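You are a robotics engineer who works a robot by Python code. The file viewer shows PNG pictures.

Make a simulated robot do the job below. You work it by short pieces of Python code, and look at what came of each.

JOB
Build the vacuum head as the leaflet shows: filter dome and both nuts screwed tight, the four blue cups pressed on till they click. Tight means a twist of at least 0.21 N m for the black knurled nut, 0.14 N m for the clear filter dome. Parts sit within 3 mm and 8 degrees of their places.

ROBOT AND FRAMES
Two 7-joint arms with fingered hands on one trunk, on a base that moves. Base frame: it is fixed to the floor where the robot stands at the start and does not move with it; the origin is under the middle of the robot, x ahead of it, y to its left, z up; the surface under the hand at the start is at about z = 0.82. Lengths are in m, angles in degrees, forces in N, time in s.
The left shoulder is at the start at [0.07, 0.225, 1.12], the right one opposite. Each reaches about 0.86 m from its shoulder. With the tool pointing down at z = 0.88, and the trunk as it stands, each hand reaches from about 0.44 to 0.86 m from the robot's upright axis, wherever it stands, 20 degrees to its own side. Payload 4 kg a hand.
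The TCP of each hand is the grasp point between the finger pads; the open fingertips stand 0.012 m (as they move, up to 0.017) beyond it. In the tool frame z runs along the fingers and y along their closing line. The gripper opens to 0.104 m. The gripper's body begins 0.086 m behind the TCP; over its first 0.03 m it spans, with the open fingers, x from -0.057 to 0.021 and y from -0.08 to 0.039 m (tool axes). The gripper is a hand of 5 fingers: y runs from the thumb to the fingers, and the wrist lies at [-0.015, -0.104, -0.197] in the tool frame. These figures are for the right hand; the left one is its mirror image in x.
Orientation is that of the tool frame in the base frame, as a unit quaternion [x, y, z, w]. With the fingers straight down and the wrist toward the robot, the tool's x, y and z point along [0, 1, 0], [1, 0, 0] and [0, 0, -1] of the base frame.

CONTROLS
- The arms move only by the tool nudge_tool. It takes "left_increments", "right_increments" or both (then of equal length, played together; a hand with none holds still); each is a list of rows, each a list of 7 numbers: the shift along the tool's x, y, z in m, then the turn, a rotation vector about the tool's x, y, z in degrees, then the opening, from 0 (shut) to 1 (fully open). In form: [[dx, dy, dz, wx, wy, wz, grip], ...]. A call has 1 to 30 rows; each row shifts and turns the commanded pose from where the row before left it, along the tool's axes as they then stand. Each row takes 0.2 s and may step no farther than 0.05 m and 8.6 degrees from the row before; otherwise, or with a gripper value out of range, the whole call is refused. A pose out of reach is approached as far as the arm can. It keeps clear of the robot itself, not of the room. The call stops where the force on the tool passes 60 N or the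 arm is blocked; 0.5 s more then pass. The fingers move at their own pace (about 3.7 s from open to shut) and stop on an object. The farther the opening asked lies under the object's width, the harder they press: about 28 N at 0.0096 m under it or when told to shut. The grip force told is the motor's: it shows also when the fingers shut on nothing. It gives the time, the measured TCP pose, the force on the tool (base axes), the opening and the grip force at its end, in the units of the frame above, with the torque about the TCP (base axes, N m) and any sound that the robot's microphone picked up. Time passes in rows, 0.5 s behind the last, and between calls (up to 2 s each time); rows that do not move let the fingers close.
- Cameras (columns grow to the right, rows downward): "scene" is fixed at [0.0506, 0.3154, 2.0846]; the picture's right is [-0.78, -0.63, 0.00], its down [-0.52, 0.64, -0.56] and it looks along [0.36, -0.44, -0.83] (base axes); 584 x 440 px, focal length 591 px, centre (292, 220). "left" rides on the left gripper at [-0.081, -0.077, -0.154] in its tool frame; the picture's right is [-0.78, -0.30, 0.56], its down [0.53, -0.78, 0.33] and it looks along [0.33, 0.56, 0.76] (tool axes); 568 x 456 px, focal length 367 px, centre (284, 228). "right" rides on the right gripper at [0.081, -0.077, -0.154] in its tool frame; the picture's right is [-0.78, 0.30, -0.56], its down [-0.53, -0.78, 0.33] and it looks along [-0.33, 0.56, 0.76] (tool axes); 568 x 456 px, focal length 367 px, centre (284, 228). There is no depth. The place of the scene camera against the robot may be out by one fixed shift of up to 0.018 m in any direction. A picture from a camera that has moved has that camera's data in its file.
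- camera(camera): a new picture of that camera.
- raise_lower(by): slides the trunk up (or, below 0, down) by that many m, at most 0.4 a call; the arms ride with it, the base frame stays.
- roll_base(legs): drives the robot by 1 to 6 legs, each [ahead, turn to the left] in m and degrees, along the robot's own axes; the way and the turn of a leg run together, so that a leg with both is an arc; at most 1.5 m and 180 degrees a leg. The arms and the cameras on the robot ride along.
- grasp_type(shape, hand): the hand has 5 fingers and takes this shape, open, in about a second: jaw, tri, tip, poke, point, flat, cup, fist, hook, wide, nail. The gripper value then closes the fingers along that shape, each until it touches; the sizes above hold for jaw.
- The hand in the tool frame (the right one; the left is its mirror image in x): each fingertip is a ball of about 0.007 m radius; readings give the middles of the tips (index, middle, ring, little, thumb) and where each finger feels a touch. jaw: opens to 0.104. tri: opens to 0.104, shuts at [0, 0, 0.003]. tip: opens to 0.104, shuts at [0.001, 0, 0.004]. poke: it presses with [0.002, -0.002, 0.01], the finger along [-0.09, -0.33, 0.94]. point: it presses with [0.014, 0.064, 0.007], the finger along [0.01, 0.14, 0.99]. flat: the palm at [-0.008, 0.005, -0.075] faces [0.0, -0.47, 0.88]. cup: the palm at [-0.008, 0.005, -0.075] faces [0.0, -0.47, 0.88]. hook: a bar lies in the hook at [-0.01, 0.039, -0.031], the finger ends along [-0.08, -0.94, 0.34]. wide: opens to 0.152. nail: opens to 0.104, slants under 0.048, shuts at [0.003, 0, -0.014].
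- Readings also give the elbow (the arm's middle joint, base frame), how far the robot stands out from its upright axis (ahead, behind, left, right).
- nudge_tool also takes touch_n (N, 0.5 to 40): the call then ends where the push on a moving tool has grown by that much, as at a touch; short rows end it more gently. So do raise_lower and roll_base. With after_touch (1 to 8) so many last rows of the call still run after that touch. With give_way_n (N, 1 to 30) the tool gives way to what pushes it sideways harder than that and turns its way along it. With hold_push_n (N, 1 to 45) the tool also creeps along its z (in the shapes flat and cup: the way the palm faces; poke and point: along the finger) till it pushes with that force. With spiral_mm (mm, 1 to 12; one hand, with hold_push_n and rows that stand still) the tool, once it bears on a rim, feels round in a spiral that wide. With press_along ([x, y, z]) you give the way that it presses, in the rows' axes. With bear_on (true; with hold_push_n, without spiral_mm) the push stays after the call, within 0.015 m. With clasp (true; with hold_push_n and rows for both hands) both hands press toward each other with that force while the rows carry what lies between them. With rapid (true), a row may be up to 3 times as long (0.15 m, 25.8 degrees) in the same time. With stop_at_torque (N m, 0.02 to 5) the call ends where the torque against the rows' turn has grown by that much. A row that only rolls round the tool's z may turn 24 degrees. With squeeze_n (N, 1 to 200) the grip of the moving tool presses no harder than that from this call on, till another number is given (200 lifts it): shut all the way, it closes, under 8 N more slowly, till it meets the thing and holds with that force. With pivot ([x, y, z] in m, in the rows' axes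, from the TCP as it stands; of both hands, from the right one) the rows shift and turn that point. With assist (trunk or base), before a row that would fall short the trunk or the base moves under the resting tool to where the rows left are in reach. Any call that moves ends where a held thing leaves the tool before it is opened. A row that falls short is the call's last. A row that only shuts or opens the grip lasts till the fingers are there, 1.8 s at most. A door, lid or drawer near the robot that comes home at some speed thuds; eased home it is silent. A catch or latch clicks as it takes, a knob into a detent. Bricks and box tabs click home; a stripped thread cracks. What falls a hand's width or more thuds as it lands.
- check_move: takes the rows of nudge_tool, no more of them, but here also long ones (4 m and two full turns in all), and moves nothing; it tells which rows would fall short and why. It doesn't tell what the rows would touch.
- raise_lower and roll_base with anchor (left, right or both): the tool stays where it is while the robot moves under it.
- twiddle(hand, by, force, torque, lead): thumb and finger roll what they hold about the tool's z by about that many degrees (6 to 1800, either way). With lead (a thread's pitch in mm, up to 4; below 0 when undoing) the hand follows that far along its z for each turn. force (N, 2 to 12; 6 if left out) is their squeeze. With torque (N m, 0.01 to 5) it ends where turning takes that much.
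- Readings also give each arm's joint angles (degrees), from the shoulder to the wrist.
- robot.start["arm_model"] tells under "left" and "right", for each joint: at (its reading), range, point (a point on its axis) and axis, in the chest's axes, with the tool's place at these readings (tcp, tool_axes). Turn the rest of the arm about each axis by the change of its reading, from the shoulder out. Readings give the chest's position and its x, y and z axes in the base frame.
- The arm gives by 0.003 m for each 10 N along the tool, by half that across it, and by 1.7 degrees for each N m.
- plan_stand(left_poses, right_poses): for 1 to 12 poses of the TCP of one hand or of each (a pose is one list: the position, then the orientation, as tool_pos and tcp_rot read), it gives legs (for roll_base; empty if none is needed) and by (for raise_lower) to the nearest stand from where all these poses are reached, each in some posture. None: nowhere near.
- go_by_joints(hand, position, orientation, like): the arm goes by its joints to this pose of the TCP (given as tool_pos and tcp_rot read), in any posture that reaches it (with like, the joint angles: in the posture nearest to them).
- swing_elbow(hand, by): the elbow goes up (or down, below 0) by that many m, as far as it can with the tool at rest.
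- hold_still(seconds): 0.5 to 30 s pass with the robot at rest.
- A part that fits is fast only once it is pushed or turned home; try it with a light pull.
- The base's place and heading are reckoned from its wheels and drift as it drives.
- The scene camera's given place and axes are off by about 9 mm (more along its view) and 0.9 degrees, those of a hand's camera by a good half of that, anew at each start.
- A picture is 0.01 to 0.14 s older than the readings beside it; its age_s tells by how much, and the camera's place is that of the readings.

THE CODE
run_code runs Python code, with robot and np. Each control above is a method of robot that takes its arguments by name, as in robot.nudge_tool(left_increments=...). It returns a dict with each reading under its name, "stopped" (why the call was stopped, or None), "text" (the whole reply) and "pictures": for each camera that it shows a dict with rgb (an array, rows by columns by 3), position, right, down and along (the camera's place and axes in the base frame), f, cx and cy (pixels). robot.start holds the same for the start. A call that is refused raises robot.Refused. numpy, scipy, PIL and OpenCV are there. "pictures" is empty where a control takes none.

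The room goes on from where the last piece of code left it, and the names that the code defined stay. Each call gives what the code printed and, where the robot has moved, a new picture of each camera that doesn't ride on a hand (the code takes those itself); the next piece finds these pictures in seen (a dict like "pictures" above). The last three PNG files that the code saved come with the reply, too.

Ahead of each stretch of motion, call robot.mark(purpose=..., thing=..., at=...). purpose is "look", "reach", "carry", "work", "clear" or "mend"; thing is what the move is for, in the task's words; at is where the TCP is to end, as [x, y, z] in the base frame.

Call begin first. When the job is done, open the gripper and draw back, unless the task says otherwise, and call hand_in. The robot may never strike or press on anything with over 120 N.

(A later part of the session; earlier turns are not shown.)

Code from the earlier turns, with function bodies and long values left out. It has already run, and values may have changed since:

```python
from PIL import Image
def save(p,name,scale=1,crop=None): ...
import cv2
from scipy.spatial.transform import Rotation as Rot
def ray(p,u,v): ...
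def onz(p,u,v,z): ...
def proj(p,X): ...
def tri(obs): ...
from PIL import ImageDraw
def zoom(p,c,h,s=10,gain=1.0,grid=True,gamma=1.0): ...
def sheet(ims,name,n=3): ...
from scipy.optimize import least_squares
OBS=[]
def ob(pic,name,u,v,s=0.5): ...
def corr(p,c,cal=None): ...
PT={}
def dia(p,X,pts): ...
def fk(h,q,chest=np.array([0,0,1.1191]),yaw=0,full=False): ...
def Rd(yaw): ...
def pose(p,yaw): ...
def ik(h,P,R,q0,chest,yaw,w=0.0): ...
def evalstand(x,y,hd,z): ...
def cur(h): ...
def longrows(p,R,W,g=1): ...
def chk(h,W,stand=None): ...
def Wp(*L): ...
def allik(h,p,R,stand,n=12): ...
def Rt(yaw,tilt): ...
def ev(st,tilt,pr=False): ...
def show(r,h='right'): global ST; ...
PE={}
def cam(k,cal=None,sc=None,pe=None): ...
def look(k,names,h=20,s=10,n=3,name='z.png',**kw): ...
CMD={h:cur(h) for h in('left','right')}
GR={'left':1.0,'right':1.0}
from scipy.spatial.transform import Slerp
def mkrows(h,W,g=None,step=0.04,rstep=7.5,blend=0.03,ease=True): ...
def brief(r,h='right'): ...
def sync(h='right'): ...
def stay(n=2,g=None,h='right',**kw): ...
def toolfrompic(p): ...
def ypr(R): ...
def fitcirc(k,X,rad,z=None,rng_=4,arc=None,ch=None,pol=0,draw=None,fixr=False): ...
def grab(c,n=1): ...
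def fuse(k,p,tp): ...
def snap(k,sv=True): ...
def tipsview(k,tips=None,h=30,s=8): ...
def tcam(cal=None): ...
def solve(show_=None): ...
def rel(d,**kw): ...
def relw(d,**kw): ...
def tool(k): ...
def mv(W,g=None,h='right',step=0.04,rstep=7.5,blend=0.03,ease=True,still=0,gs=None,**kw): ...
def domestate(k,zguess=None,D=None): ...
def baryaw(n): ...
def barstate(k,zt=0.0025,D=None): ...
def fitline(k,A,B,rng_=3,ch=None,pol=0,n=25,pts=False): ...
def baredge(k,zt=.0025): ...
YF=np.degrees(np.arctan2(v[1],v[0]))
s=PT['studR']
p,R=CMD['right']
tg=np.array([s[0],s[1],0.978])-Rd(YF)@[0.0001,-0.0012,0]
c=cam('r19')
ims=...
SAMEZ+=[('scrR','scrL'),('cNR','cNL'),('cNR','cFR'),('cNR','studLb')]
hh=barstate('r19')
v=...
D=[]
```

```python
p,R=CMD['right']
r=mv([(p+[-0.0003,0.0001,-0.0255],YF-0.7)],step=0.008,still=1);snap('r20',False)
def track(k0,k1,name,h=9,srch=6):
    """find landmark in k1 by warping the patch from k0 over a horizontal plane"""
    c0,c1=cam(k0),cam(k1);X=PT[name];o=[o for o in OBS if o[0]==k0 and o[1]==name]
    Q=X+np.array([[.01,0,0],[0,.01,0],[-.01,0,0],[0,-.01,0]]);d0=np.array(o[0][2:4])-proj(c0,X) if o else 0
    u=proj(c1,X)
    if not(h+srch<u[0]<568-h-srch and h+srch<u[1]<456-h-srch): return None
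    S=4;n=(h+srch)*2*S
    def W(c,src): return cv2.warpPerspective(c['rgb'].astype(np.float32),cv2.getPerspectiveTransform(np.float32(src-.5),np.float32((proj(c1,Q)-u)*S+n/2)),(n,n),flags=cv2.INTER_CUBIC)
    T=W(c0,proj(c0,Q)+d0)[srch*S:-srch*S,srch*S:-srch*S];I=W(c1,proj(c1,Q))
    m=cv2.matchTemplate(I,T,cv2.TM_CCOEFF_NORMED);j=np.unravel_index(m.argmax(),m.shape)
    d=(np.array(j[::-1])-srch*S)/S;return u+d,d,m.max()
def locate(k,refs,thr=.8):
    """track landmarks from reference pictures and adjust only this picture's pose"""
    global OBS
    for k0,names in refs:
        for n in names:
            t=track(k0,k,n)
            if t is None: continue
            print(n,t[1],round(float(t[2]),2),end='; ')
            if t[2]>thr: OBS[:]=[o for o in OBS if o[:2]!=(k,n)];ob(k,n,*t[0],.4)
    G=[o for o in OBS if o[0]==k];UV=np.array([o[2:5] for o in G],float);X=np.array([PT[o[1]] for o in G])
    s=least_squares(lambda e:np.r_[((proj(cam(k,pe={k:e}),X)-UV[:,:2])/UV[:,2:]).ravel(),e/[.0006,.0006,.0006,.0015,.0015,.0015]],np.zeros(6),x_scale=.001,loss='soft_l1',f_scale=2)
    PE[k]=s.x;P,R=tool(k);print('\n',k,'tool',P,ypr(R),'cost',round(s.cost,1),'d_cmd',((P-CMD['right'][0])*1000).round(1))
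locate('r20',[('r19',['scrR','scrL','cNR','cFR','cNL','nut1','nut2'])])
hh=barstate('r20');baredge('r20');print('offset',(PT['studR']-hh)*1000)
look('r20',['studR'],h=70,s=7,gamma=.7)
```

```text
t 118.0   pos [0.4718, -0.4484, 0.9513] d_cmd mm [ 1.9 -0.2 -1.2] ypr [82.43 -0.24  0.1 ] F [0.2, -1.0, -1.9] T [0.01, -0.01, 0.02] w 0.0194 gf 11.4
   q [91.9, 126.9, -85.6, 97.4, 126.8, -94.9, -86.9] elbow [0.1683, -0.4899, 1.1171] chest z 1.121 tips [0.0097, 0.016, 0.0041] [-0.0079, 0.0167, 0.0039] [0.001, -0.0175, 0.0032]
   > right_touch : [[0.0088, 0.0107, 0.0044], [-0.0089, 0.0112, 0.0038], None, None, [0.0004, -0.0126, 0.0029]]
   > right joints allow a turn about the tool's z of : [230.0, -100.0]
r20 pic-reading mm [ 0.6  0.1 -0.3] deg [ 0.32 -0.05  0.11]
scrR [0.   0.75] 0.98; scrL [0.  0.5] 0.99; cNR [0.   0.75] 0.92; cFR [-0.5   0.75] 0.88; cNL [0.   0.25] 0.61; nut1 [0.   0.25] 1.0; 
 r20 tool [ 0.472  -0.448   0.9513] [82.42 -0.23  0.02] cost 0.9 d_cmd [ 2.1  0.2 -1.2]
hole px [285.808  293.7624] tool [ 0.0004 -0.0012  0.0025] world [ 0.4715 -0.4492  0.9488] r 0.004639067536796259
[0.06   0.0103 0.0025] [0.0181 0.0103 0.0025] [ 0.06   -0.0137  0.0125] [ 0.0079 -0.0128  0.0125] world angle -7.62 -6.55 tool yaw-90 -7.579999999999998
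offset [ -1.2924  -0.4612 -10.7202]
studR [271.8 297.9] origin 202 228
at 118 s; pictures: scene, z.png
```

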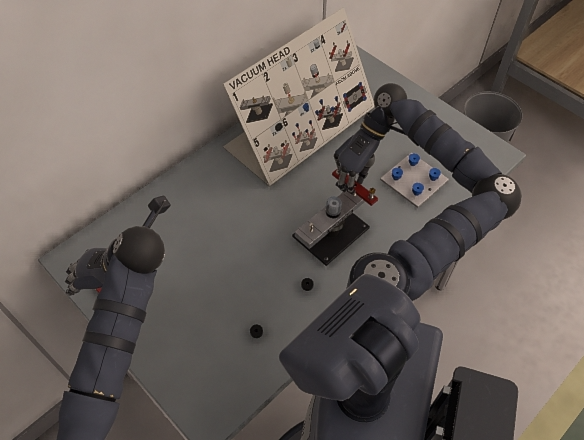

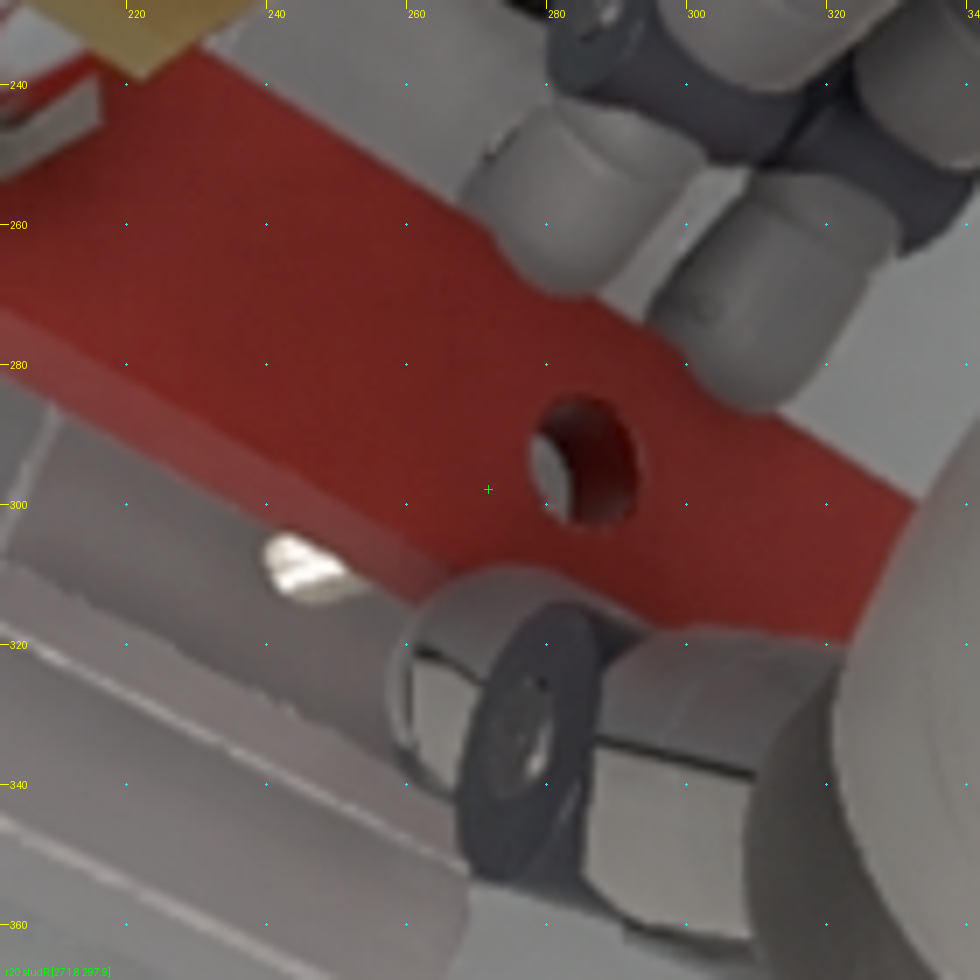

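```python
p,R=CMD['right'];q=p+[-0.0012,-0.0003,0]
r=mv([(q,None),(q+[0,0,-0.033],None)],step=0.0014,blend=0,ease=False,touch_n=2.5);snap('r21')
locate('r21',[('r19',['scrR','scrL','cNR','cFR','cNL','nut1','nut2'])])
hh=barstate('r21');baredge('r21');print('offset',(PT['studR']-hh)*1000)
look('r21',['studRb'],h=70,s=7,gamma=.7)
```

```text
t 122.8 STOP stopped in row 22 (right hand): the force on the tool changed by as much as was asked; the commanded pose now lies on the row's line, as far along as the tool got pos [0.468, -0.4499, 0.9259] d_cmd mm [-0.7 -1.4 -0. ] ypr [82.43 -0.24  0.1 ] F [0.6, 0.6, -1.7] T [-0.02, 0.01, 0.0] w 0.0188 gf 12.4
   q [92.5, 127.6, -90.1, 97.7, 125.8, -92.0, -89.6] elbow [0.165, -0.4885, 1.1117] chest z 1.121 tips [0.0084, 0.0159, 0.0041] [-0.0079, 0.0167, 0.0039] [0.001, -0.0175, 0.0032]
   > right_touch : [[0.0086, 0.0115, 0.0036], [-0.0094, 0.0116, 0.0044], None, None, [0.0001, -0.013, 0.0029]]
   > right joints allow a turn about the tool's z of : [60.0, -100.0]
   > stopped in row 22 (right hand) : the force on the tool changed by as much as was asked; the commanded pose now lies on the row's line, as far along as the tool got
r21 pic-reading mm [0.5 0.  0.7] deg [ 0.37 -0.13  0.15]
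scrR [-1.5   0.25] 0.99; scrL [-0.75  0.  ] 0.98; cNR [-2.25  0.75] 0.93; cFR [-2.25  1.25] 0.65; cNL [-1.25 -0.25] 0.81; nut1 [-0.75 -0.5 ] 1.0; 
 r21 tool [ 0.4691 -0.4493  0.9264] [82.39 -0.28 -0.02] cost 2.4 d_cmd [ 0.4 -0.9  0.4]
hole px [285.3993 293.5568] tool [ 0.0006 -0.0012  0.0025] world [ 0.4683 -0.4505  0.9239] r 0.004187653543829517
[0.06   0.0102 0.0025] [0.0181 0.0103 0.0025] [ 0.06   -0.0138  0.0125] [ 0.0081 -0.0136  0.0125] world angle -7.55 -7.4 tool yaw-90 -7.609999999999999
offset [ 1.9079  0.8747 14.2377]
studRb [273.4 298.7] origin 203 229
at 123 s; pictures: scene, r.png, z.png
```

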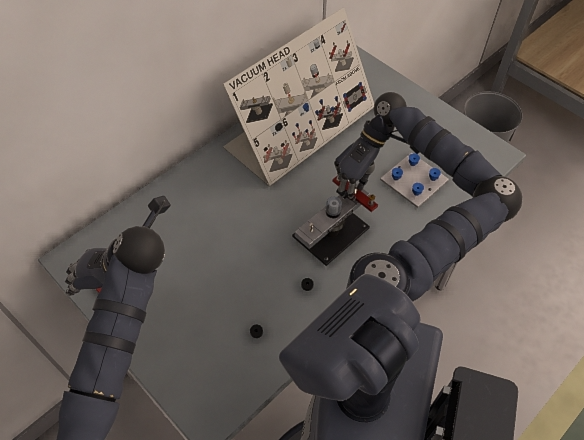

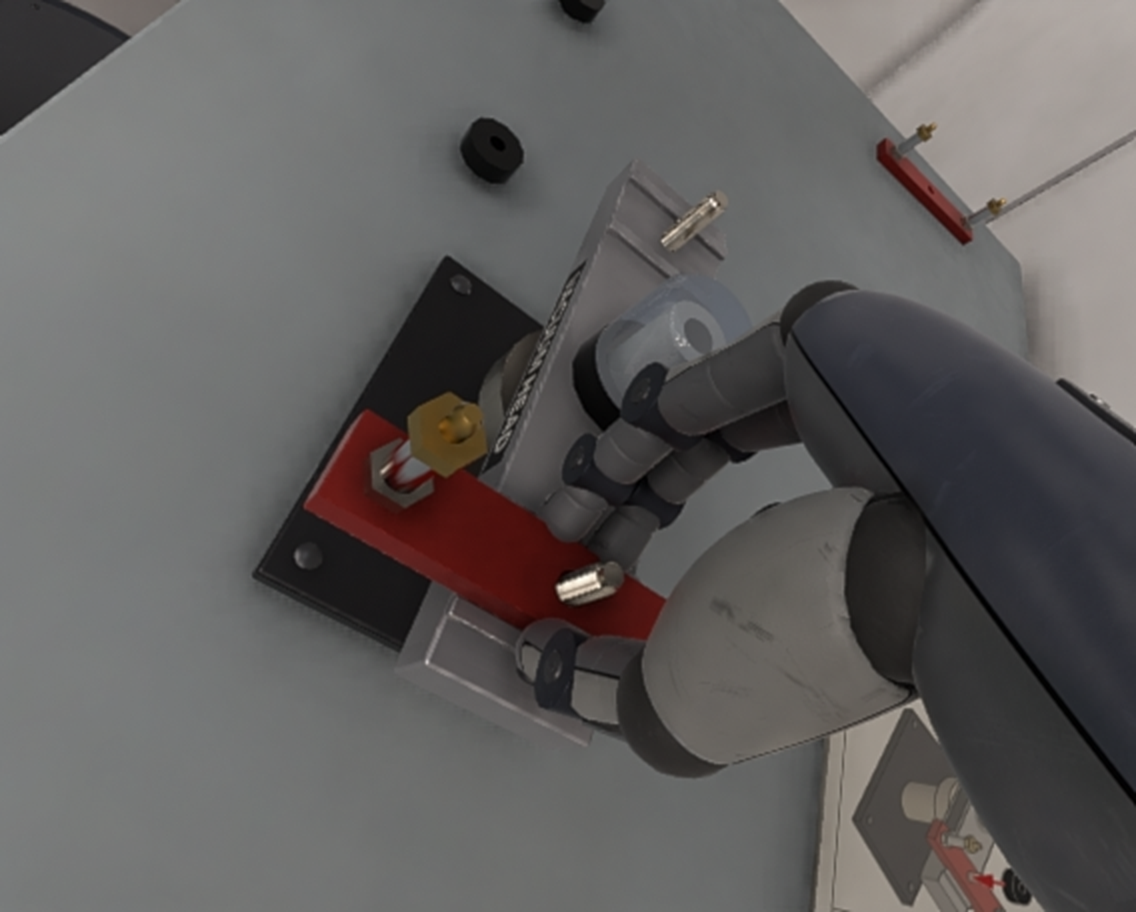

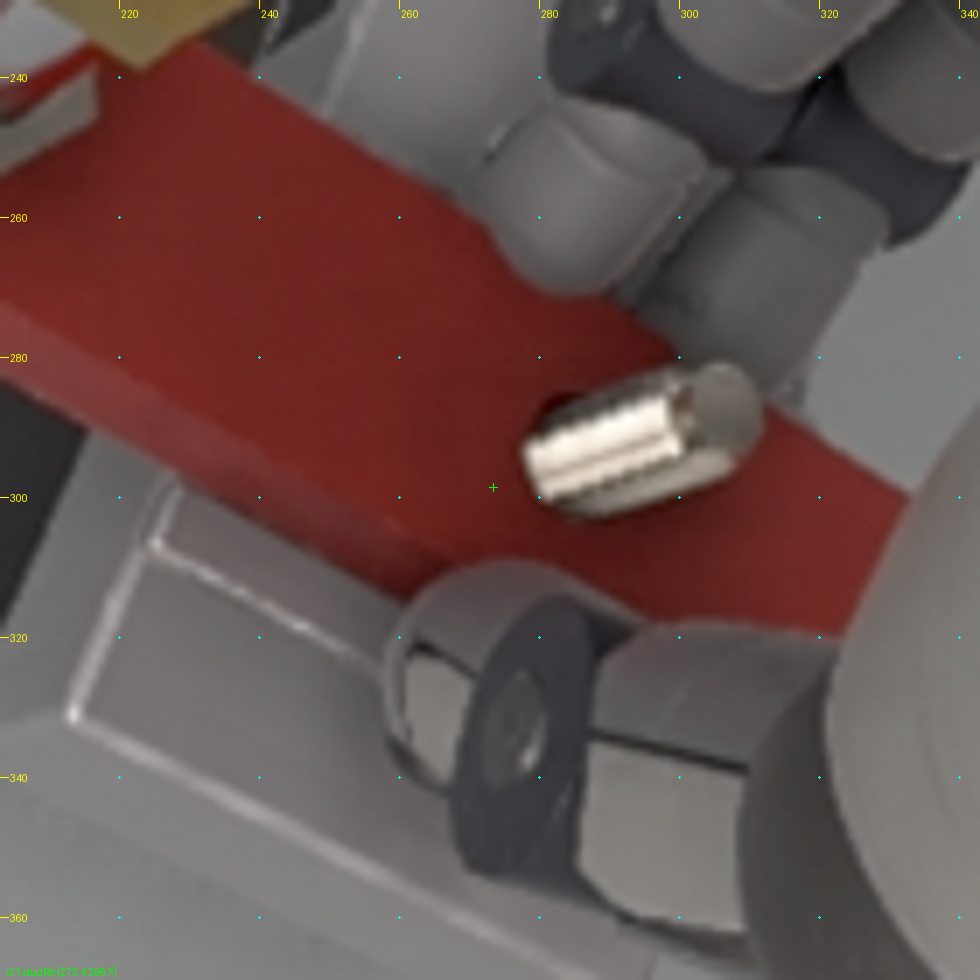

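```python
p,R=CMD['right'];q=p+[0.0008,0.0004,0]
r=mv([(q,YF-0.1),(q+[0,0,-0.007],YF-0.1)],step=0.0009,blend=0,ease=False,touch_n=3.5);snap('r22',False)
locate('r22',[('r19',['scrR','scrL','cNR','cNL','nut1'])])
baredge('r22')
look('r22',['studRb'],h=70,s=7,gamma=.7)
```

```text
t 124.2 STOP stopped in row 4 (right hand): the force on the tool changed by as much as was asked; the commanded pose now lies on the row's line, as far along as the tool got pos [0.4697, -0.449, 0.9262] d_cmd mm [ 0.4 -0.8  0.3] ypr [83.   -0.11 -0.01] F [0.2, 0.8, -1.7] T [0.01, -0.01, 0.02] w 0.0187 gf 11.7
   q [92.4, 127.2, -90.2, 97.5, 125.8, -92.1, -89.9] elbow [0.1668, -0.4877, 1.1129] chest z 1.121 tips [0.0084, 0.0159, 0.0041] [-0.0079, 0.0167, 0.0039] [0.001, -0.0175, 0.0032]
   > right_touch : [[0.0083, 0.0112, 0.0041], [-0.0087, 0.0108, 0.0035], None, None, [0.0005, -0.0135, 0.0032]]
   > right joints allow a turn about the tool's z of : [70.0, -100.0]
   > stopped in row 4 (right hand) : the force on the tool changed by as much as was asked; the commanded pose now lies on the row's line, as far along as the tool got
r22 pic-reading mm [ 1.5 -0.1 -0.4] deg [ 0.01 -0.05  0.16]
scrR [-0.75  0.25] 0.98; scrL [-0.5  0. ] 0.98; cNR [-0.75  0.5 ] 0.95; cNL [-0.75 -0.25] 0.76; nut1 [-0.5  -0.25] 0.99; 
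 r22 tool [ 0.4708 -0.4487  0.926 ] [82.94 -0.15 -0.01] cost 0.4 d_cmd [ 1.5 -0.6  0. ]
[0.06   0.0106 0.0025] [0.0181 0.0102 0.0025] [ 0.06   -0.0135  0.0125] [ 0.0081 -0.014   0.0125] world angle -7.59 -7.71 tool yaw-90 -7.060000000000002
studRb [271.  298.5] origin 201 228
at 124 s; pictures: scene, z.png
```

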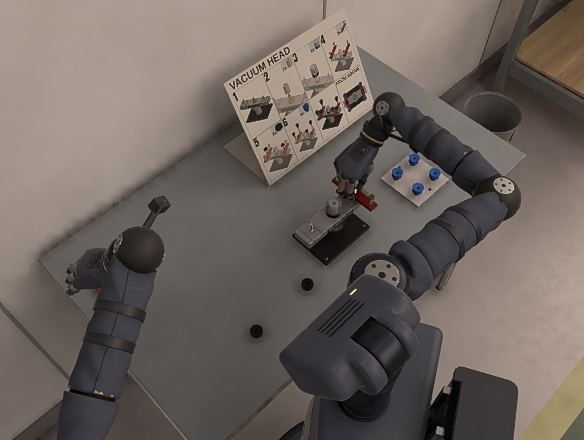

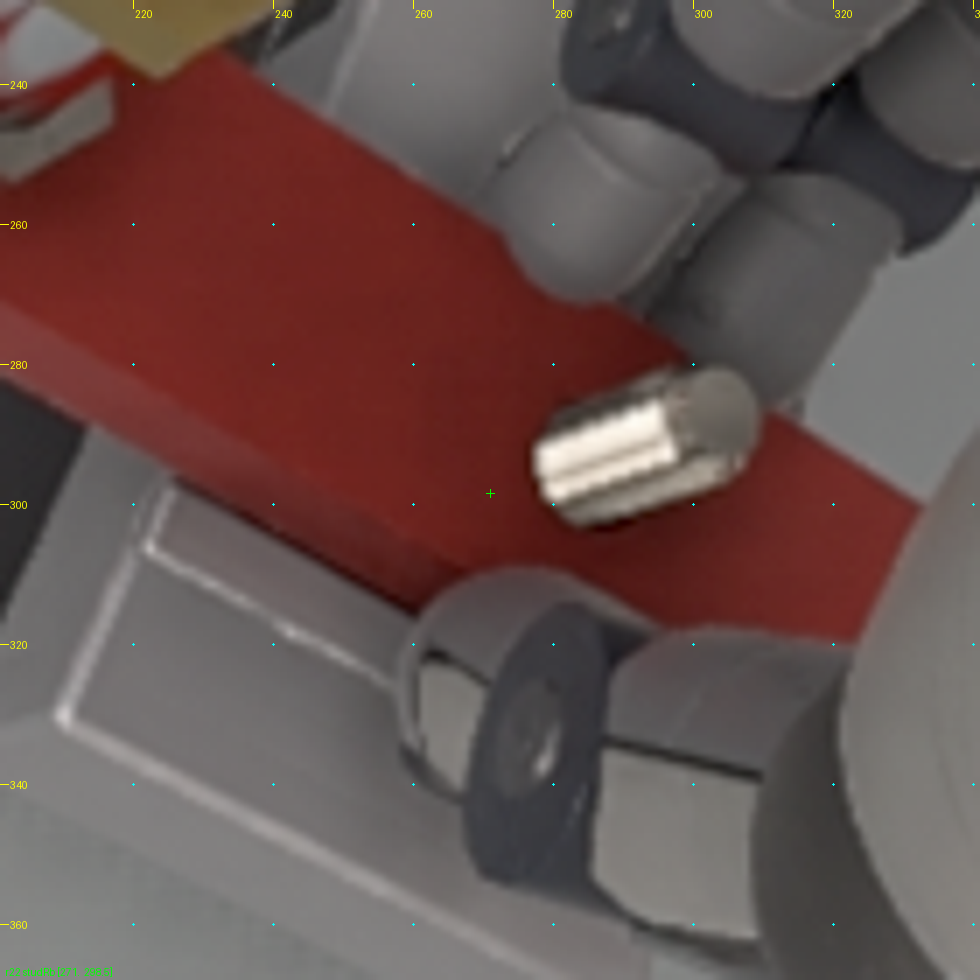

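```python
def ortho(k,ctr,z,yaw,hw=0.04,hh=0.03,s=12000,gamma=.8,ticks=0.005):
    c=cam(k);ex=np.array([np.cos(np.radians(yaw)),np.sin(np.radians(yaw)),0]);ey=np.array([-ex[1],ex[0],0]);C=np.array([ctr[0],ctr[1],z])
    Q=np.array([C-hw*ex+hh*ey,C+hw*ex+hh*ey,C+hw*ex-hh*ey,C-hw*ex-hh*ey]);W,Hh=int(2*hw*s),int(2*hh*s)
    M=cv2.getPerspectiveTransform(np.float32(proj(c,Q)-.5),np.float32([[0,0],[W,0],[W,Hh],[0,Hh]]))
    a=cv2.warpPerspective(c['rgb'],M,(W,Hh),flags=cv2.INTER_CUBIC);im=Image.fromarray((255*(a/255.)**gamma).astype(np.uint8));d=ImageDraw.Draw(im)
    for i in range(-int(hw/ticks),int(hw/ticks)+1):
        for j in range(-int(hh/ticks),int(hh/ticks)+1):
            u,v=W/2+i*ticks*s,Hh/2-j*ticks*s;d.ellipse([u-1,v-1,u+1,v+1],fill='red' if i==0 or j==0 else 'cyan')
    d.text((3,3),f'{k} z={z:.4f}',fill='yellow');return im
zr=PT['studLb'][2]+.004
sheet([ortho('r5',PT['studL'],zr,YF-90,hw=.032,hh=.025,s=10000),ortho('r0',PT['studR'],zr,YF-90,hw=.032,hh=.025,s=10000),ortho('r19',PT['studR'],zr,YF-90,hw=.032,hh=.025,s=10000),ortho('r22',PT['studR'],zr,YF-90,hw=.032,hh=.025,s=10000)],'z.png',2)
```

```text
at 124 s; pictures: z.png
```

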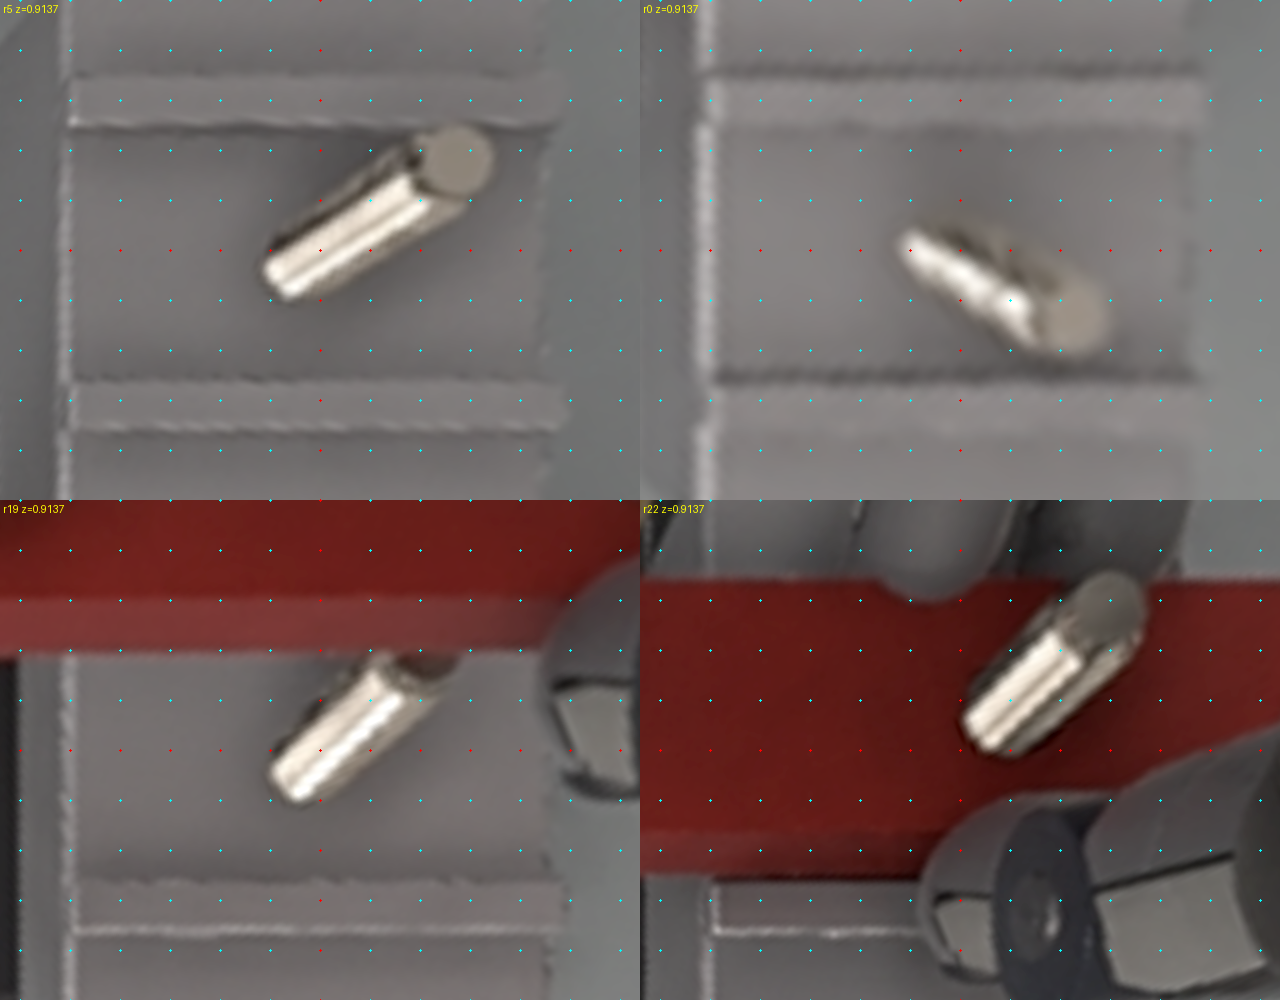

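```python
robot.mark(purpose='clear',thing='red bar',at=[0.47,-0.449,0.99])
r=stay(1,g=0.33);snap('r23',False)
locate('r23',[('r19',['scrR','scrL','cNR','cNL','nut1'])])
sheet([ortho(k,PT['studR'],PT['studLb'][2]+.01,YF-90,hw=.07,hh=.025,s=8000) for k in('r22','r23')],'z.png',1)
```

```text
t 125.7   pos [0.4703, -0.4486, 0.9258] d_cmd mm [ 1.  -0.4 -0.1] ypr [83.   -0.23 -0.01] F [0.4, -0.4, -0.2] T [0.03, 0.02, -0.02] w 0.0337 gf 0.1
   q [92.5, 127.3, -90.2, 97.7, 125.8, -92.0, -89.9] elbow [0.1651, -0.4903, 1.1123] chest z 1.121 tips [0.0074, 0.0237, 0.0044] [-0.0088, 0.0235, 0.0038] [0.0003, -0.0245, 0.0036]
   > right_mean force : [0.15, -0.03, 0.1]
   > right joints allow a turn about the tool's z of : [70.0, -100.0]
r23 pic-reading mm [ 0.4 -0.1  0.1] deg [ 0.17 -0.06  0.1 ]
scrR [0. 1.] 0.98; scrL [0.  0.5] 0.98; cNR [0.25 1.25] 0.95; cNL [0.25 0.  ] 0.76; nut1 [0.   0.25] 1.0; 
 r23 tool [ 0.4703 -0.4482  0.9257] [82.96 -0.23 -0.04] cost 0.6 d_cmd [ 1.   0.  -0.2]
at 126 s; pictures: scene, z.png
```

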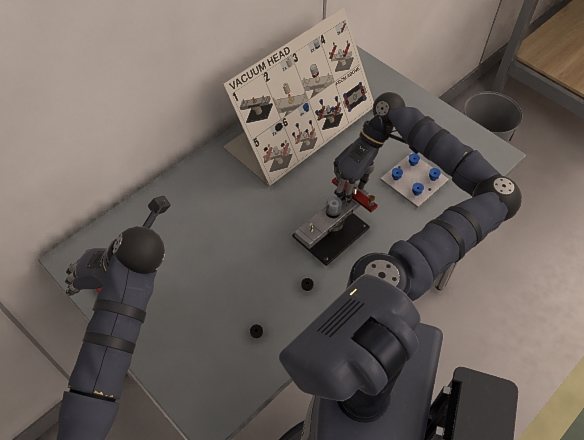

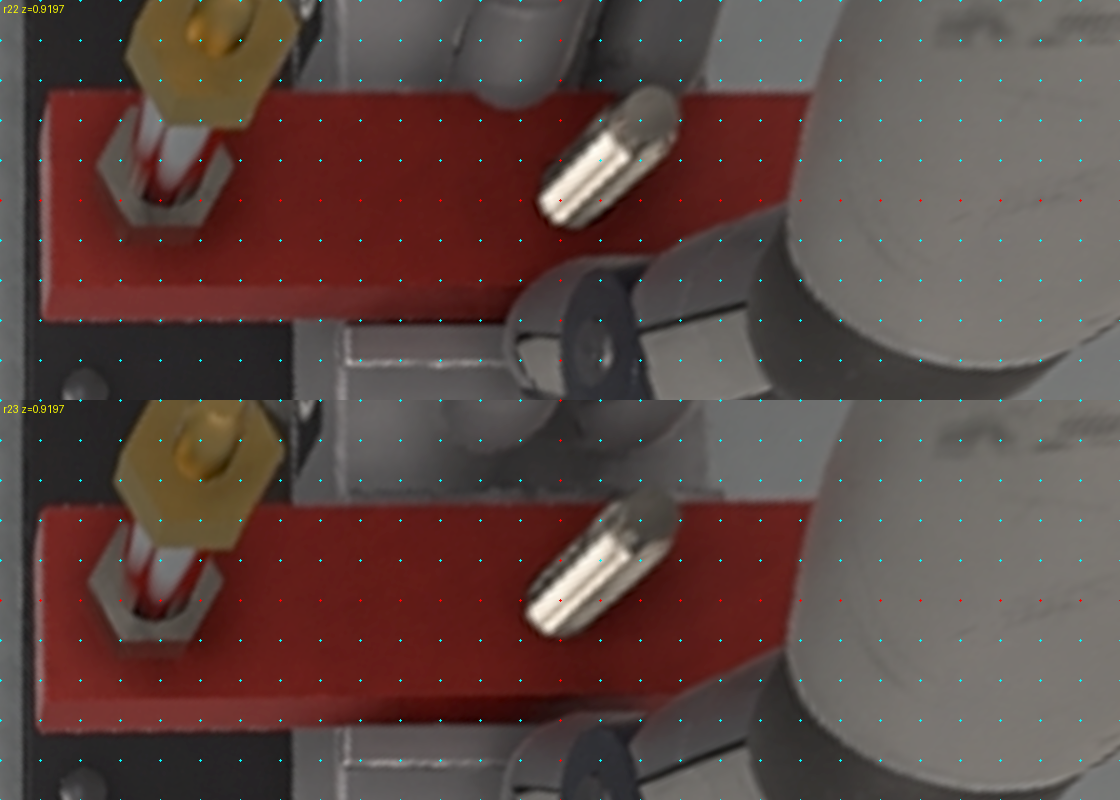

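```python
B=PT['B_hole'];yb=baryaw('B');p,R=CMD['right']
robot.mark(purpose='reach',thing='red bar',at=[B[0],B[1],0.832])
tg=np.array([B[0],B[1],0.875])-Rd(yb)@[0,-0.0012,0]
r=mv([(p+[0,0,0.075],YF),([0.60,-0.24,1.0],YF),(tg+[-0.01,-0.015,0.05],yb),(tg,yb)],g=0.42,blend=0.02,step=0.04,still=1,gs=[.33,.33,.33,.36]);snap('r24')
a=fitcirc('r24',PT['B_hole'],.0046,rng_=4,ch=[1,0,0]);P,R=tool('r24');print(a,'in tool',R.T@(a[1]-P));print(P-CMD['right'][0])
baredge('r24',zt=P[2]-.8305)
```

```text
t 130.7   pos [0.8148, 0.0947, 0.8752] d_cmd mm [-0.9  0.8  0.2] ypr [86.68 -0.35  0.22] F [-0.2, -0.5, -1.1] T [0.02, -0.01, 0.02] w 0.0423 gf 0.0
   q [80.3, 27.9, -76.8, 45.5, 107.3, -66.3, -55.1] elbow [0.5654, -0.1862, 1.0746] chest z 1.1213 tips [0.0087, 0.0279, 0.0039] [-0.0088, 0.0296, 0.0036] [-0.0012, -0.0292, 0.0027]
   > right joints allow a turn about the tool's z of : [150.0, -10.0]
r24 pic-reading mm [0.3 0.3 0.4] deg [ 0.15 -0.1   0.16]
(array([246.0885, 309.9154]), array([0.8158, 0.0933, 0.8305]), np.float64(0.0044537923801065546), np.float64(0.06440268642475024)) in tool [-0.0007 -0.0017  0.0449]
[-0.0008  0.001   0.0004]
[0.06   0.0104 0.0449] [0.0181 0.0102 0.0449] [ 0.06   -0.0132  0.0549] [ 0.008  -0.0134  0.0549] world angle -3.71 -3.55 tool yaw-90 -3.3599999999999994
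at 131 s; pictures: scene, r.png
```

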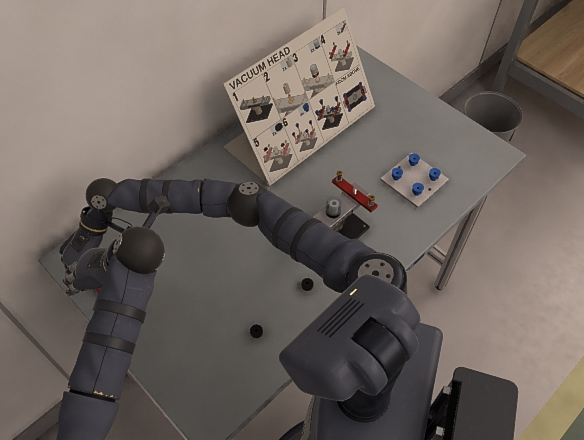

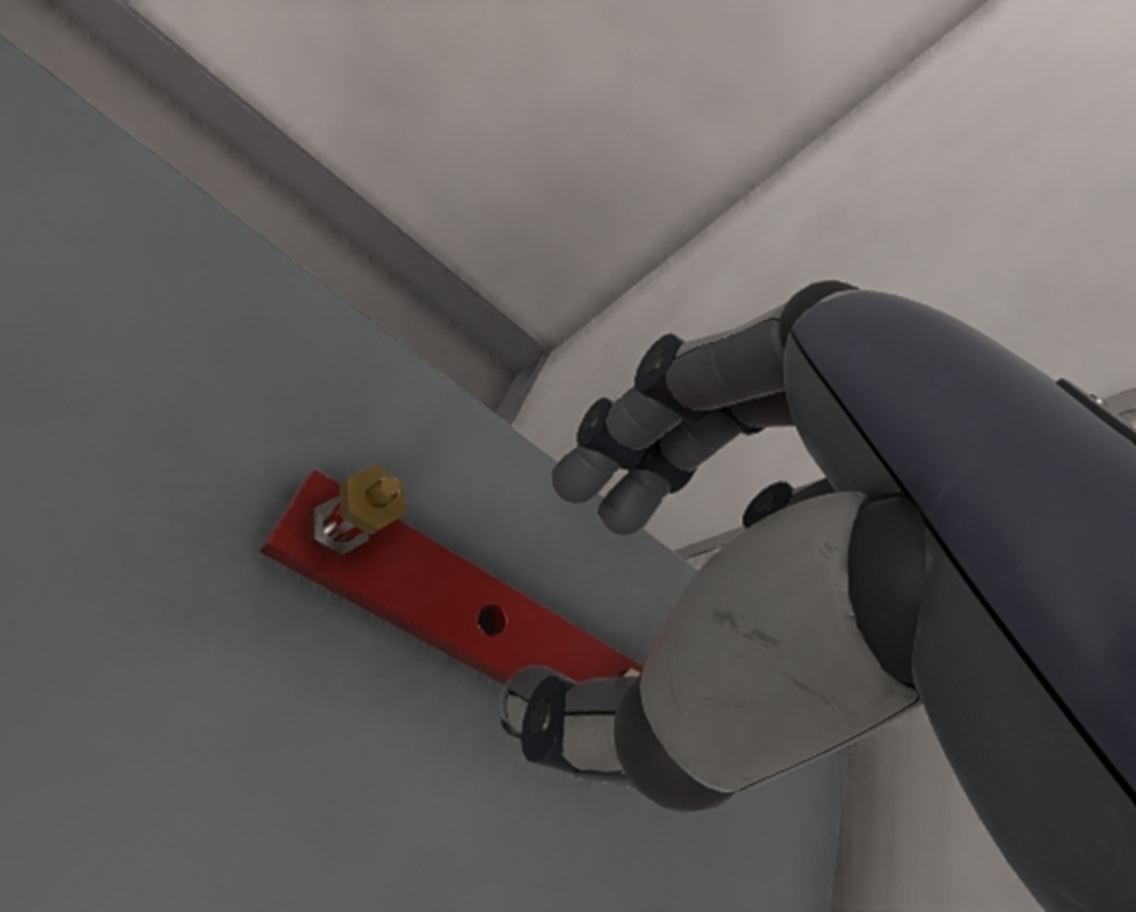

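```python
ob('r24','B_hole',*a[0],.3)
def runposes(poses,g=None,h='right',**kw):
    g=GR[h] if g is None else g;p0=CMD[h];rows=longrows(*p0,poses,float(g))
    t=robot.check_move(**{h+'_increments':rows})['text']
    if not t.startswith('every row'): raise Exception(t)
    r=robot.nudge_tool(**{h+'_increments':rows},**kw);CMD[h]=poses[-1];GR[h]=g
    if r['stopped']:
        m=np.array(r[h+'_tool_pos']);L=[p0]+poses
        C=[(a[0]+(b[0]-a[0])*t,Slerp([0,1],Rot.from_matrix([a[1],b[1]]))(t).as_matrix()) for a,b in zip(L,L[1:]) for t in np.linspace(0,1,11)]
        CMD[h]=min(C,key=lambda c:np.linalg.norm(c[0]-m))
    brief(r,h);return r
def down(dxy,fast,slow,R2=None,fs=.005,ss=.0012,nlat=3,**kw):
    p,R=CMD['right'];R2=R if R2 is None else R2
    zs=list(np.linspace(0,fast,int(np.ceil(fast/fs))+1)[1:])+list(fast+np.linspace(0,slow,int(np.ceil(slow/ss))+1)[1:])
    return runposes([(p+[dxy[0]*min(1,(i+1)/nlat),dxy[1]*min(1,(i+1)/nlat),-z],R2) for i,z in enumerate(zs)],**kw)
r=down([0.0002,-0.0003],.037,.011,touch_n=2)
if r['stopped'] and r['right_tool_pos'][2]<0.835:
    r=rel([0,0,-0.0002],g=0,still=4,squeeze_n=12)
snap('r25');barstate('r25');baredge('r25')
```

```text
t 134.5 STOP stopped in row 16 (right hand): the force on the tool changed by as much as was asked; the commanded pose now lies on the row's line, as far along as the tool got pos [0.8151, 0.0932, 0.8322] d_cmd mm [-0.8 -0.4  0. ] ypr [86.68 -0.35  0.22] F [-1.0, -0.3, 1.0] T [-0.03, -0.02, -0.01] w 0.0426 gf 0.0
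   q [77.4, 26.6, -78.6, 42.4, 109.3, -63.0, -59.1] elbow [0.5609, -0.1789, 1.0594] chest z 1.121 tips [0.0087, 0.0279, 0.0039] [-0.0088, 0.0296, 0.0036] [0.0006, -0.0294, 0.0026]
   > right_touch : [None, None, None, None, [0.0047, -0.0337, 0.0126]]
   > right joints allow a turn about the tool's z of : [150.0, -10.0]
   > stopped in row 16 (right hand) : the force on the tool changed by as much as was asked; the commanded pose now lies on the row's line, as far along as the tool got
t 136.7   pos [0.816, 0.0946, 0.8337] d_cmd mm [0.1 1.  1.3] ypr [86.56 -0.35  0.22] F [0.8, -0.3, 1.0] T [0.03, -0.01, -0.02] w 0.0182 gf 11.7
   q [77.4, 26.7, -78.5, 42.4, 109.3, -63.0, -59.0] elbow [0.5609, -0.1789, 1.0594] chest z 1.121 tips [0.0089, 0.0165, 0.004] [-0.0083, 0.0164, 0.0036] [-0.0005, -0.018, 0.0028]
   > right_mean force : [-0.02, 0.31, -0.25]
   > right_touch : [[0.0097, 0.0105, 0.004], [-0.0079, 0.0108, 0.004], None, None, [0.0001, -0.0135, 0.0026]]
   > right joints allow a turn about the tool's z of : [150.0, -10.0]
r25 pic-reading mm [-1.2 -0.9 -0.8] deg [ 0.03 -0.12  0.09]
hole px [285.4095 293.8698] tool [ 0.0006 -0.0014  0.0025] world [0.8147 0.0928 0.8308] r 0.0046008421516830185
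[0.06   0.0106 0.0025] [0.0181 0.0103 0.0025] [ 0.06   -0.0129  0.0125] [ 0.008  -0.0131  0.0125] world angle -3.86 -3.6 tool yaw-90 -3.4599999999999937
at 137 s; pictures: scene, r.png
```

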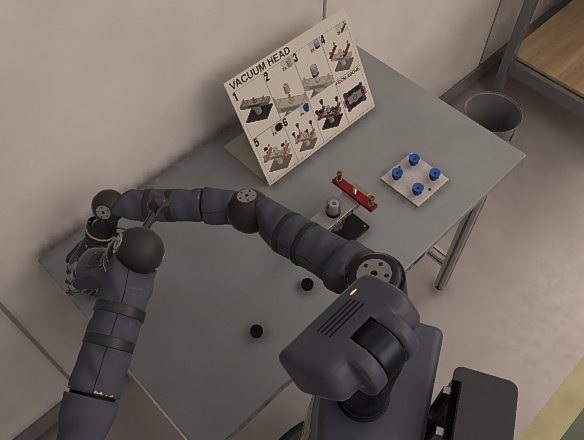

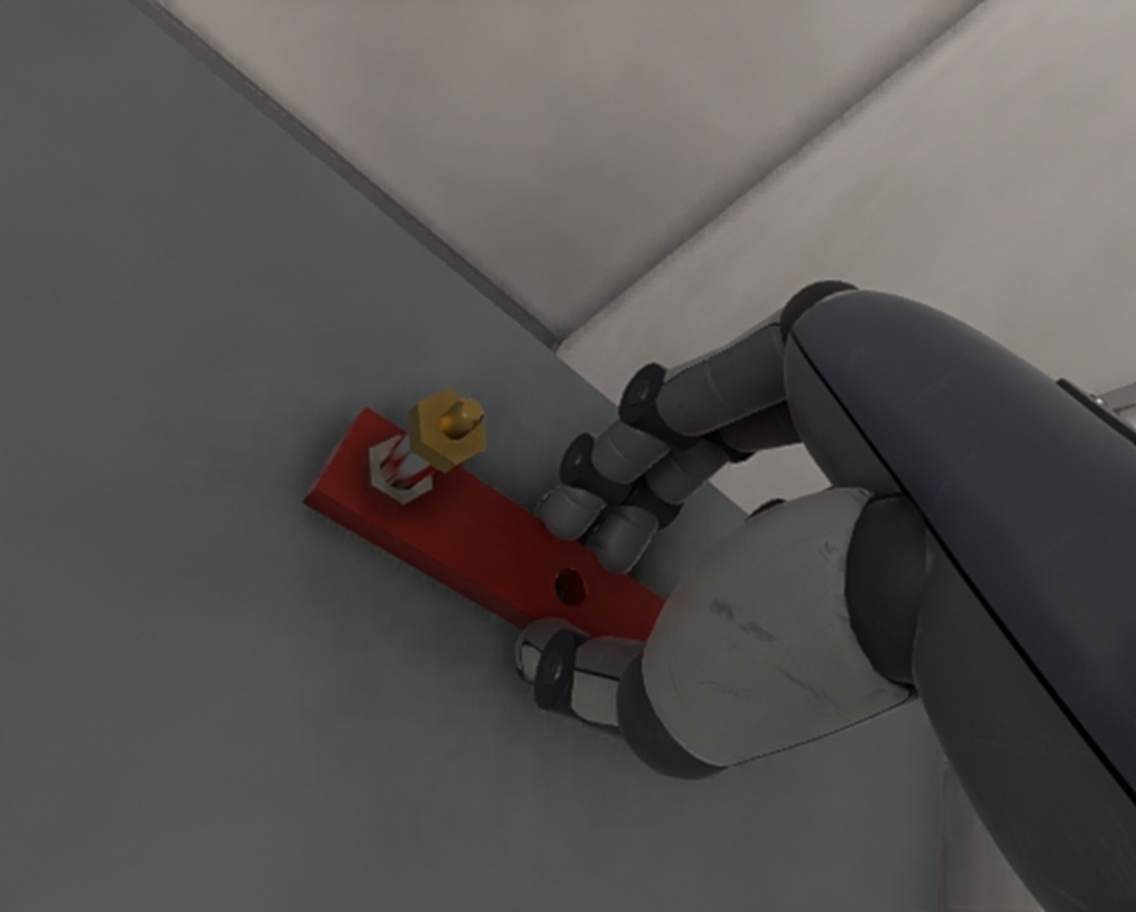

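```python
s=PT['studL'];p,R=CMD['right']
robot.mark(purpose='carry',thing='red bar',at=[s[0],s[1],0.926])
tg=np.array([s[0],s[1],0.972])-Rd(YF)@[0.0005,-0.0013,0]+[-0.001,0,0]
r=mv([(p+[-0.005,-0.005,0.05],yb),([0.62,-0.16,0.985],YF),(tg+[0.006,0.008,0.012],YF),(tg,YF)],step=0.03,blend=0.02,still=1);snap('r26')
locate('r26',[('r19',['scrR','scrL','cNL','nut1','nut2'])])
hh=barstate('r26');baredge('r26');print('offset',(PT['studL']-hh)*1000)
look('r26',['studL'],h=70,s=7,gamma=.7)
```

```text
t 141.4   pos [0.4908, -0.3006, 0.9699] d_cmd mm [ 3.  -0.7 -2.1] ypr [83.23 -0.44 -0.26] F [-0.1, -0.1, -1.0] T [0.0, -0.02, 0.01] w 0.018 gf 12.2
   q [87.1, 122.4, -79.6, 121.2, 128.2, -78.7, -64.3] elbow [0.1922, -0.4947, 1.1345] chest z 1.122 tips [0.0076, 0.015, 0.0036] [-0.0083, 0.0164, 0.0036] [0.0005, -0.018, 0.0024]
   > right_touch : [[0.0089, 0.011, 0.0034], [-0.0076, 0.0108, 0.0033], None, None, [0.0, -0.0129, 0.003]]
   > right joints allow a turn about the tool's z of : [60.0, -80.0]
r26 pic-reading mm [-0.   0.1  1.2] deg [ 0.08 -0.07  0.06]
scrL [0.75 2.  ] 0.91; cNL [-6.  -3.5] 0.47; nut1 [0.5 2. ] 0.93; nut2 [0.25 1.5 ] 0.98; 
 r26 tool [ 0.49   -0.2997  0.9707] [83.23 -0.4  -0.2 ] cost 2.1 d_cmd [ 2.1  0.2 -1.3]
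hole px [284.8017 294.5492] tool [ 0.0008 -0.0019  0.0025] world [ 0.489  -0.3015  0.9682] r 0.004587063234087904
[0.06   0.0104 0.0025] [0.0182 0.0101 0.0025] [ 0.06   -0.013   0.0125] [ 0.008  -0.0133  0.0125] world angle -7.18 -7.11 tool yaw-90 -6.769999999999996
offset [ -0.8027   0.3275 -30.1337]
studL [253.1 304. ] origin 183 234
at 141 s; pictures: scene, r.png, z.png
```

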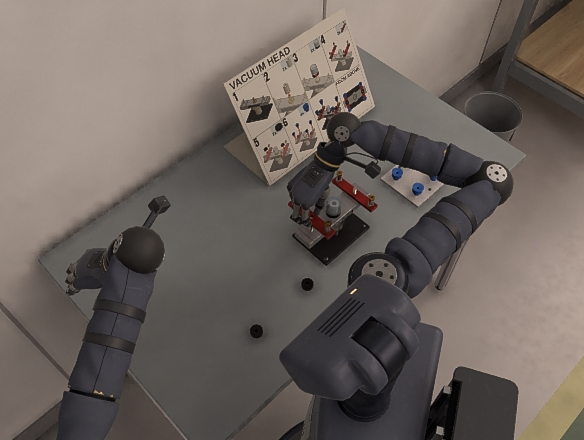

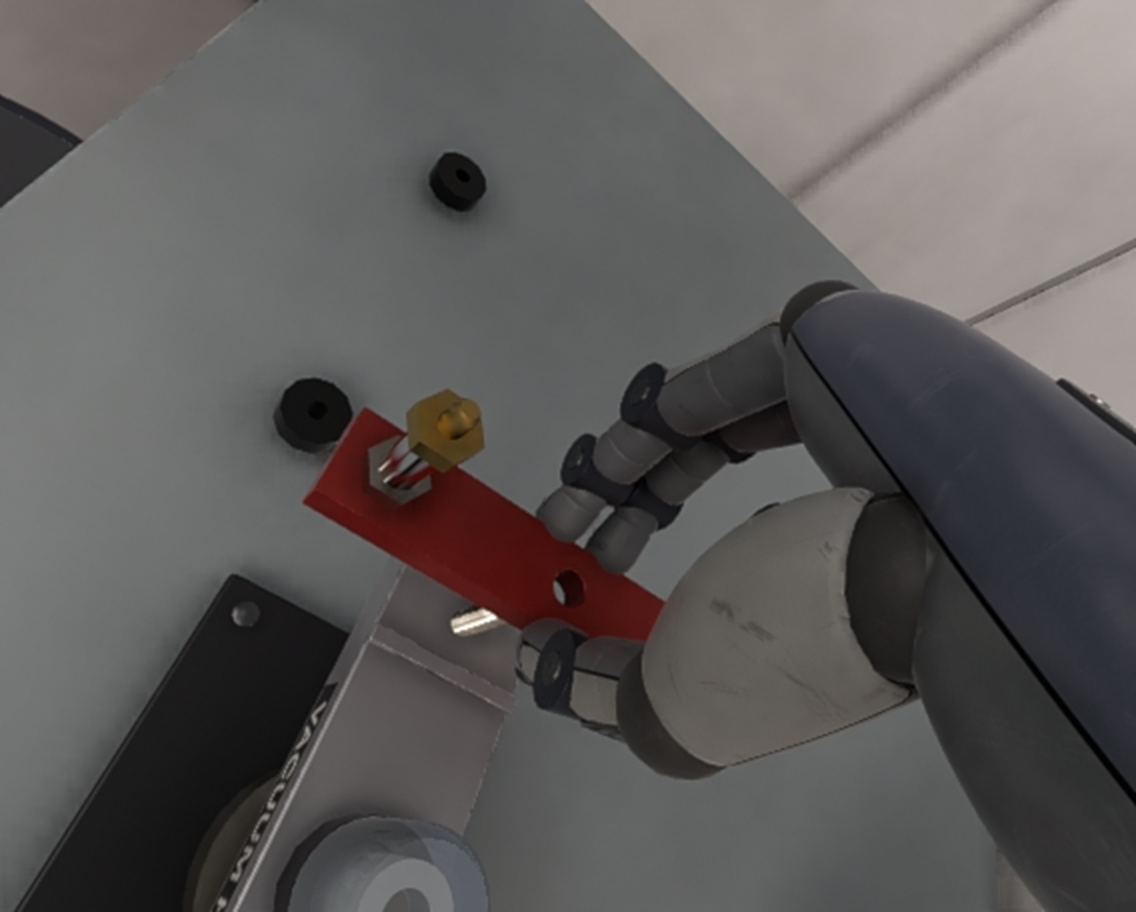

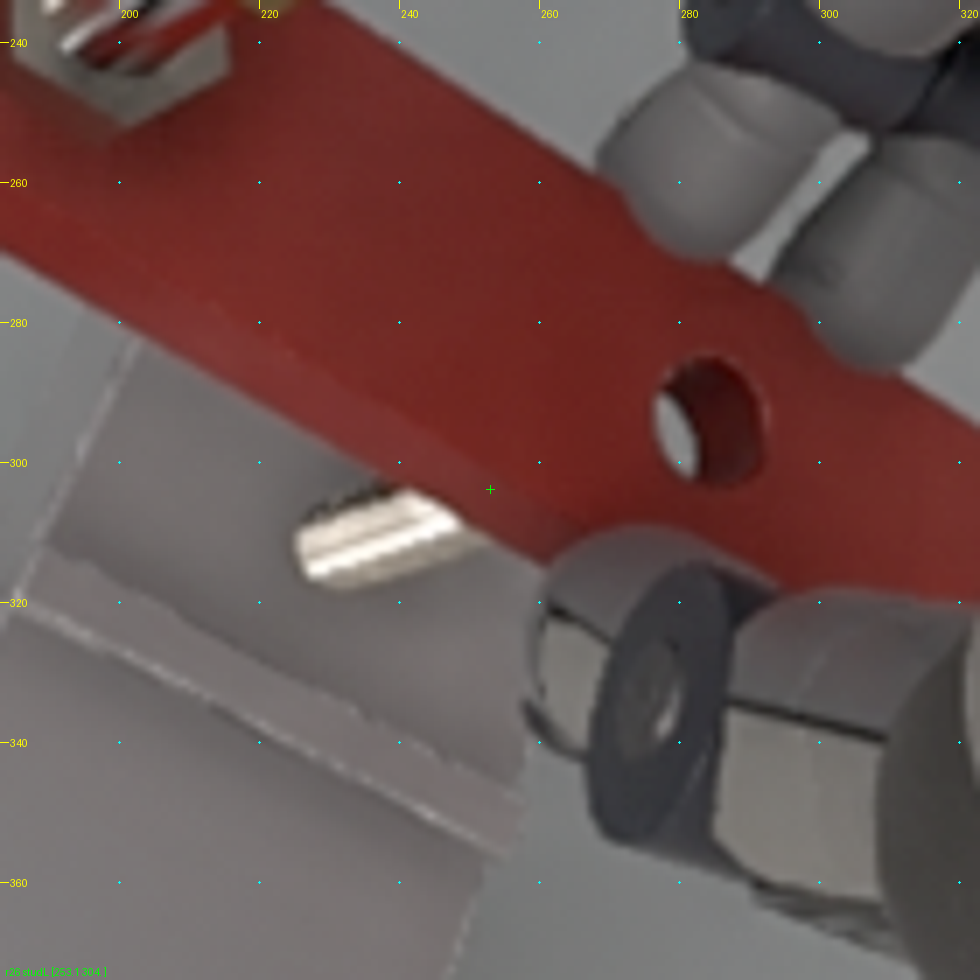

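```python
r=down([0,0.0005],.014,.004,R2=Rd(YF+.2),fs=.004,ss=.0014);snap('r27',False)
locate('r27',[('r26',['scrL','nut1','nut2'])])
hh=barstate('r27');baredge('r27');print('offset',(PT['studL']-hh)*1000)
sheet([ortho(k,PT[n],PT['studLb'][2],YF-90,hw=.03,hh=.02,s=8000) for k,n in(('r26','studL'),('r27','studL'),('r19','studR'),('r20','studR'))],'z.png',2)
```

```text
t 143.1   pos [0.4892, -0.3001, 0.9518] d_cmd mm [ 1.4 -0.7 -2.2] ypr [83.23 -0.44 -0.37] F [0.6, 0.7, -0.8] T [-0.01, -0.02, 0.02] w 0.018 gf 11.8
   q [86.6, 122.9, -83.0, 121.8, 126.9, -75.9, -66.3] elbow [0.1942, -0.4951, 1.1346] chest z 1.122 tips [0.0076, 0.015, 0.0036] [-0.0083, 0.0164, 0.0036] [0.0005, -0.018, 0.0024]
   > right_touch : [[0.0091, 0.011, 0.0038], [-0.0076, 0.0114, 0.0045], None, None, [-0.0005, -0.0123, 0.003]]
   > right joints allow a turn about the tool's z of : [60.0, -80.0]
r27 pic-reading mm [-0.8  1.   0.2] deg [-0.07  0.15  0.07]
scrL [0.25 0.5 ] 0.99; nut1 [-0.25  0.25] 0.98; nut2 [0.   0.25] 1.0; 
 r27 tool [ 0.4887 -0.2994  0.9519] [83.2  -0.39 -0.33] cost 0.5 d_cmd [ 0.9 -0.  -2.1]
hole px [284.8149 294.5376] tool [ 0.0008 -0.0019  0.0025] world [ 0.4877 -0.3012  0.9494] r 0.004575267978809148
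[0.06   0.0104 0.0025] [0.0182 0.0101 0.0025] [ 0.06   -0.013   0.0125] [ 0.008  -0.0133  0.0125] world angle -7.26 -7.14 tool yaw-90 -6.799999999999997
offset [  0.4459   0.061  -11.3618]
at 143 s; pictures: scene, z.png
```

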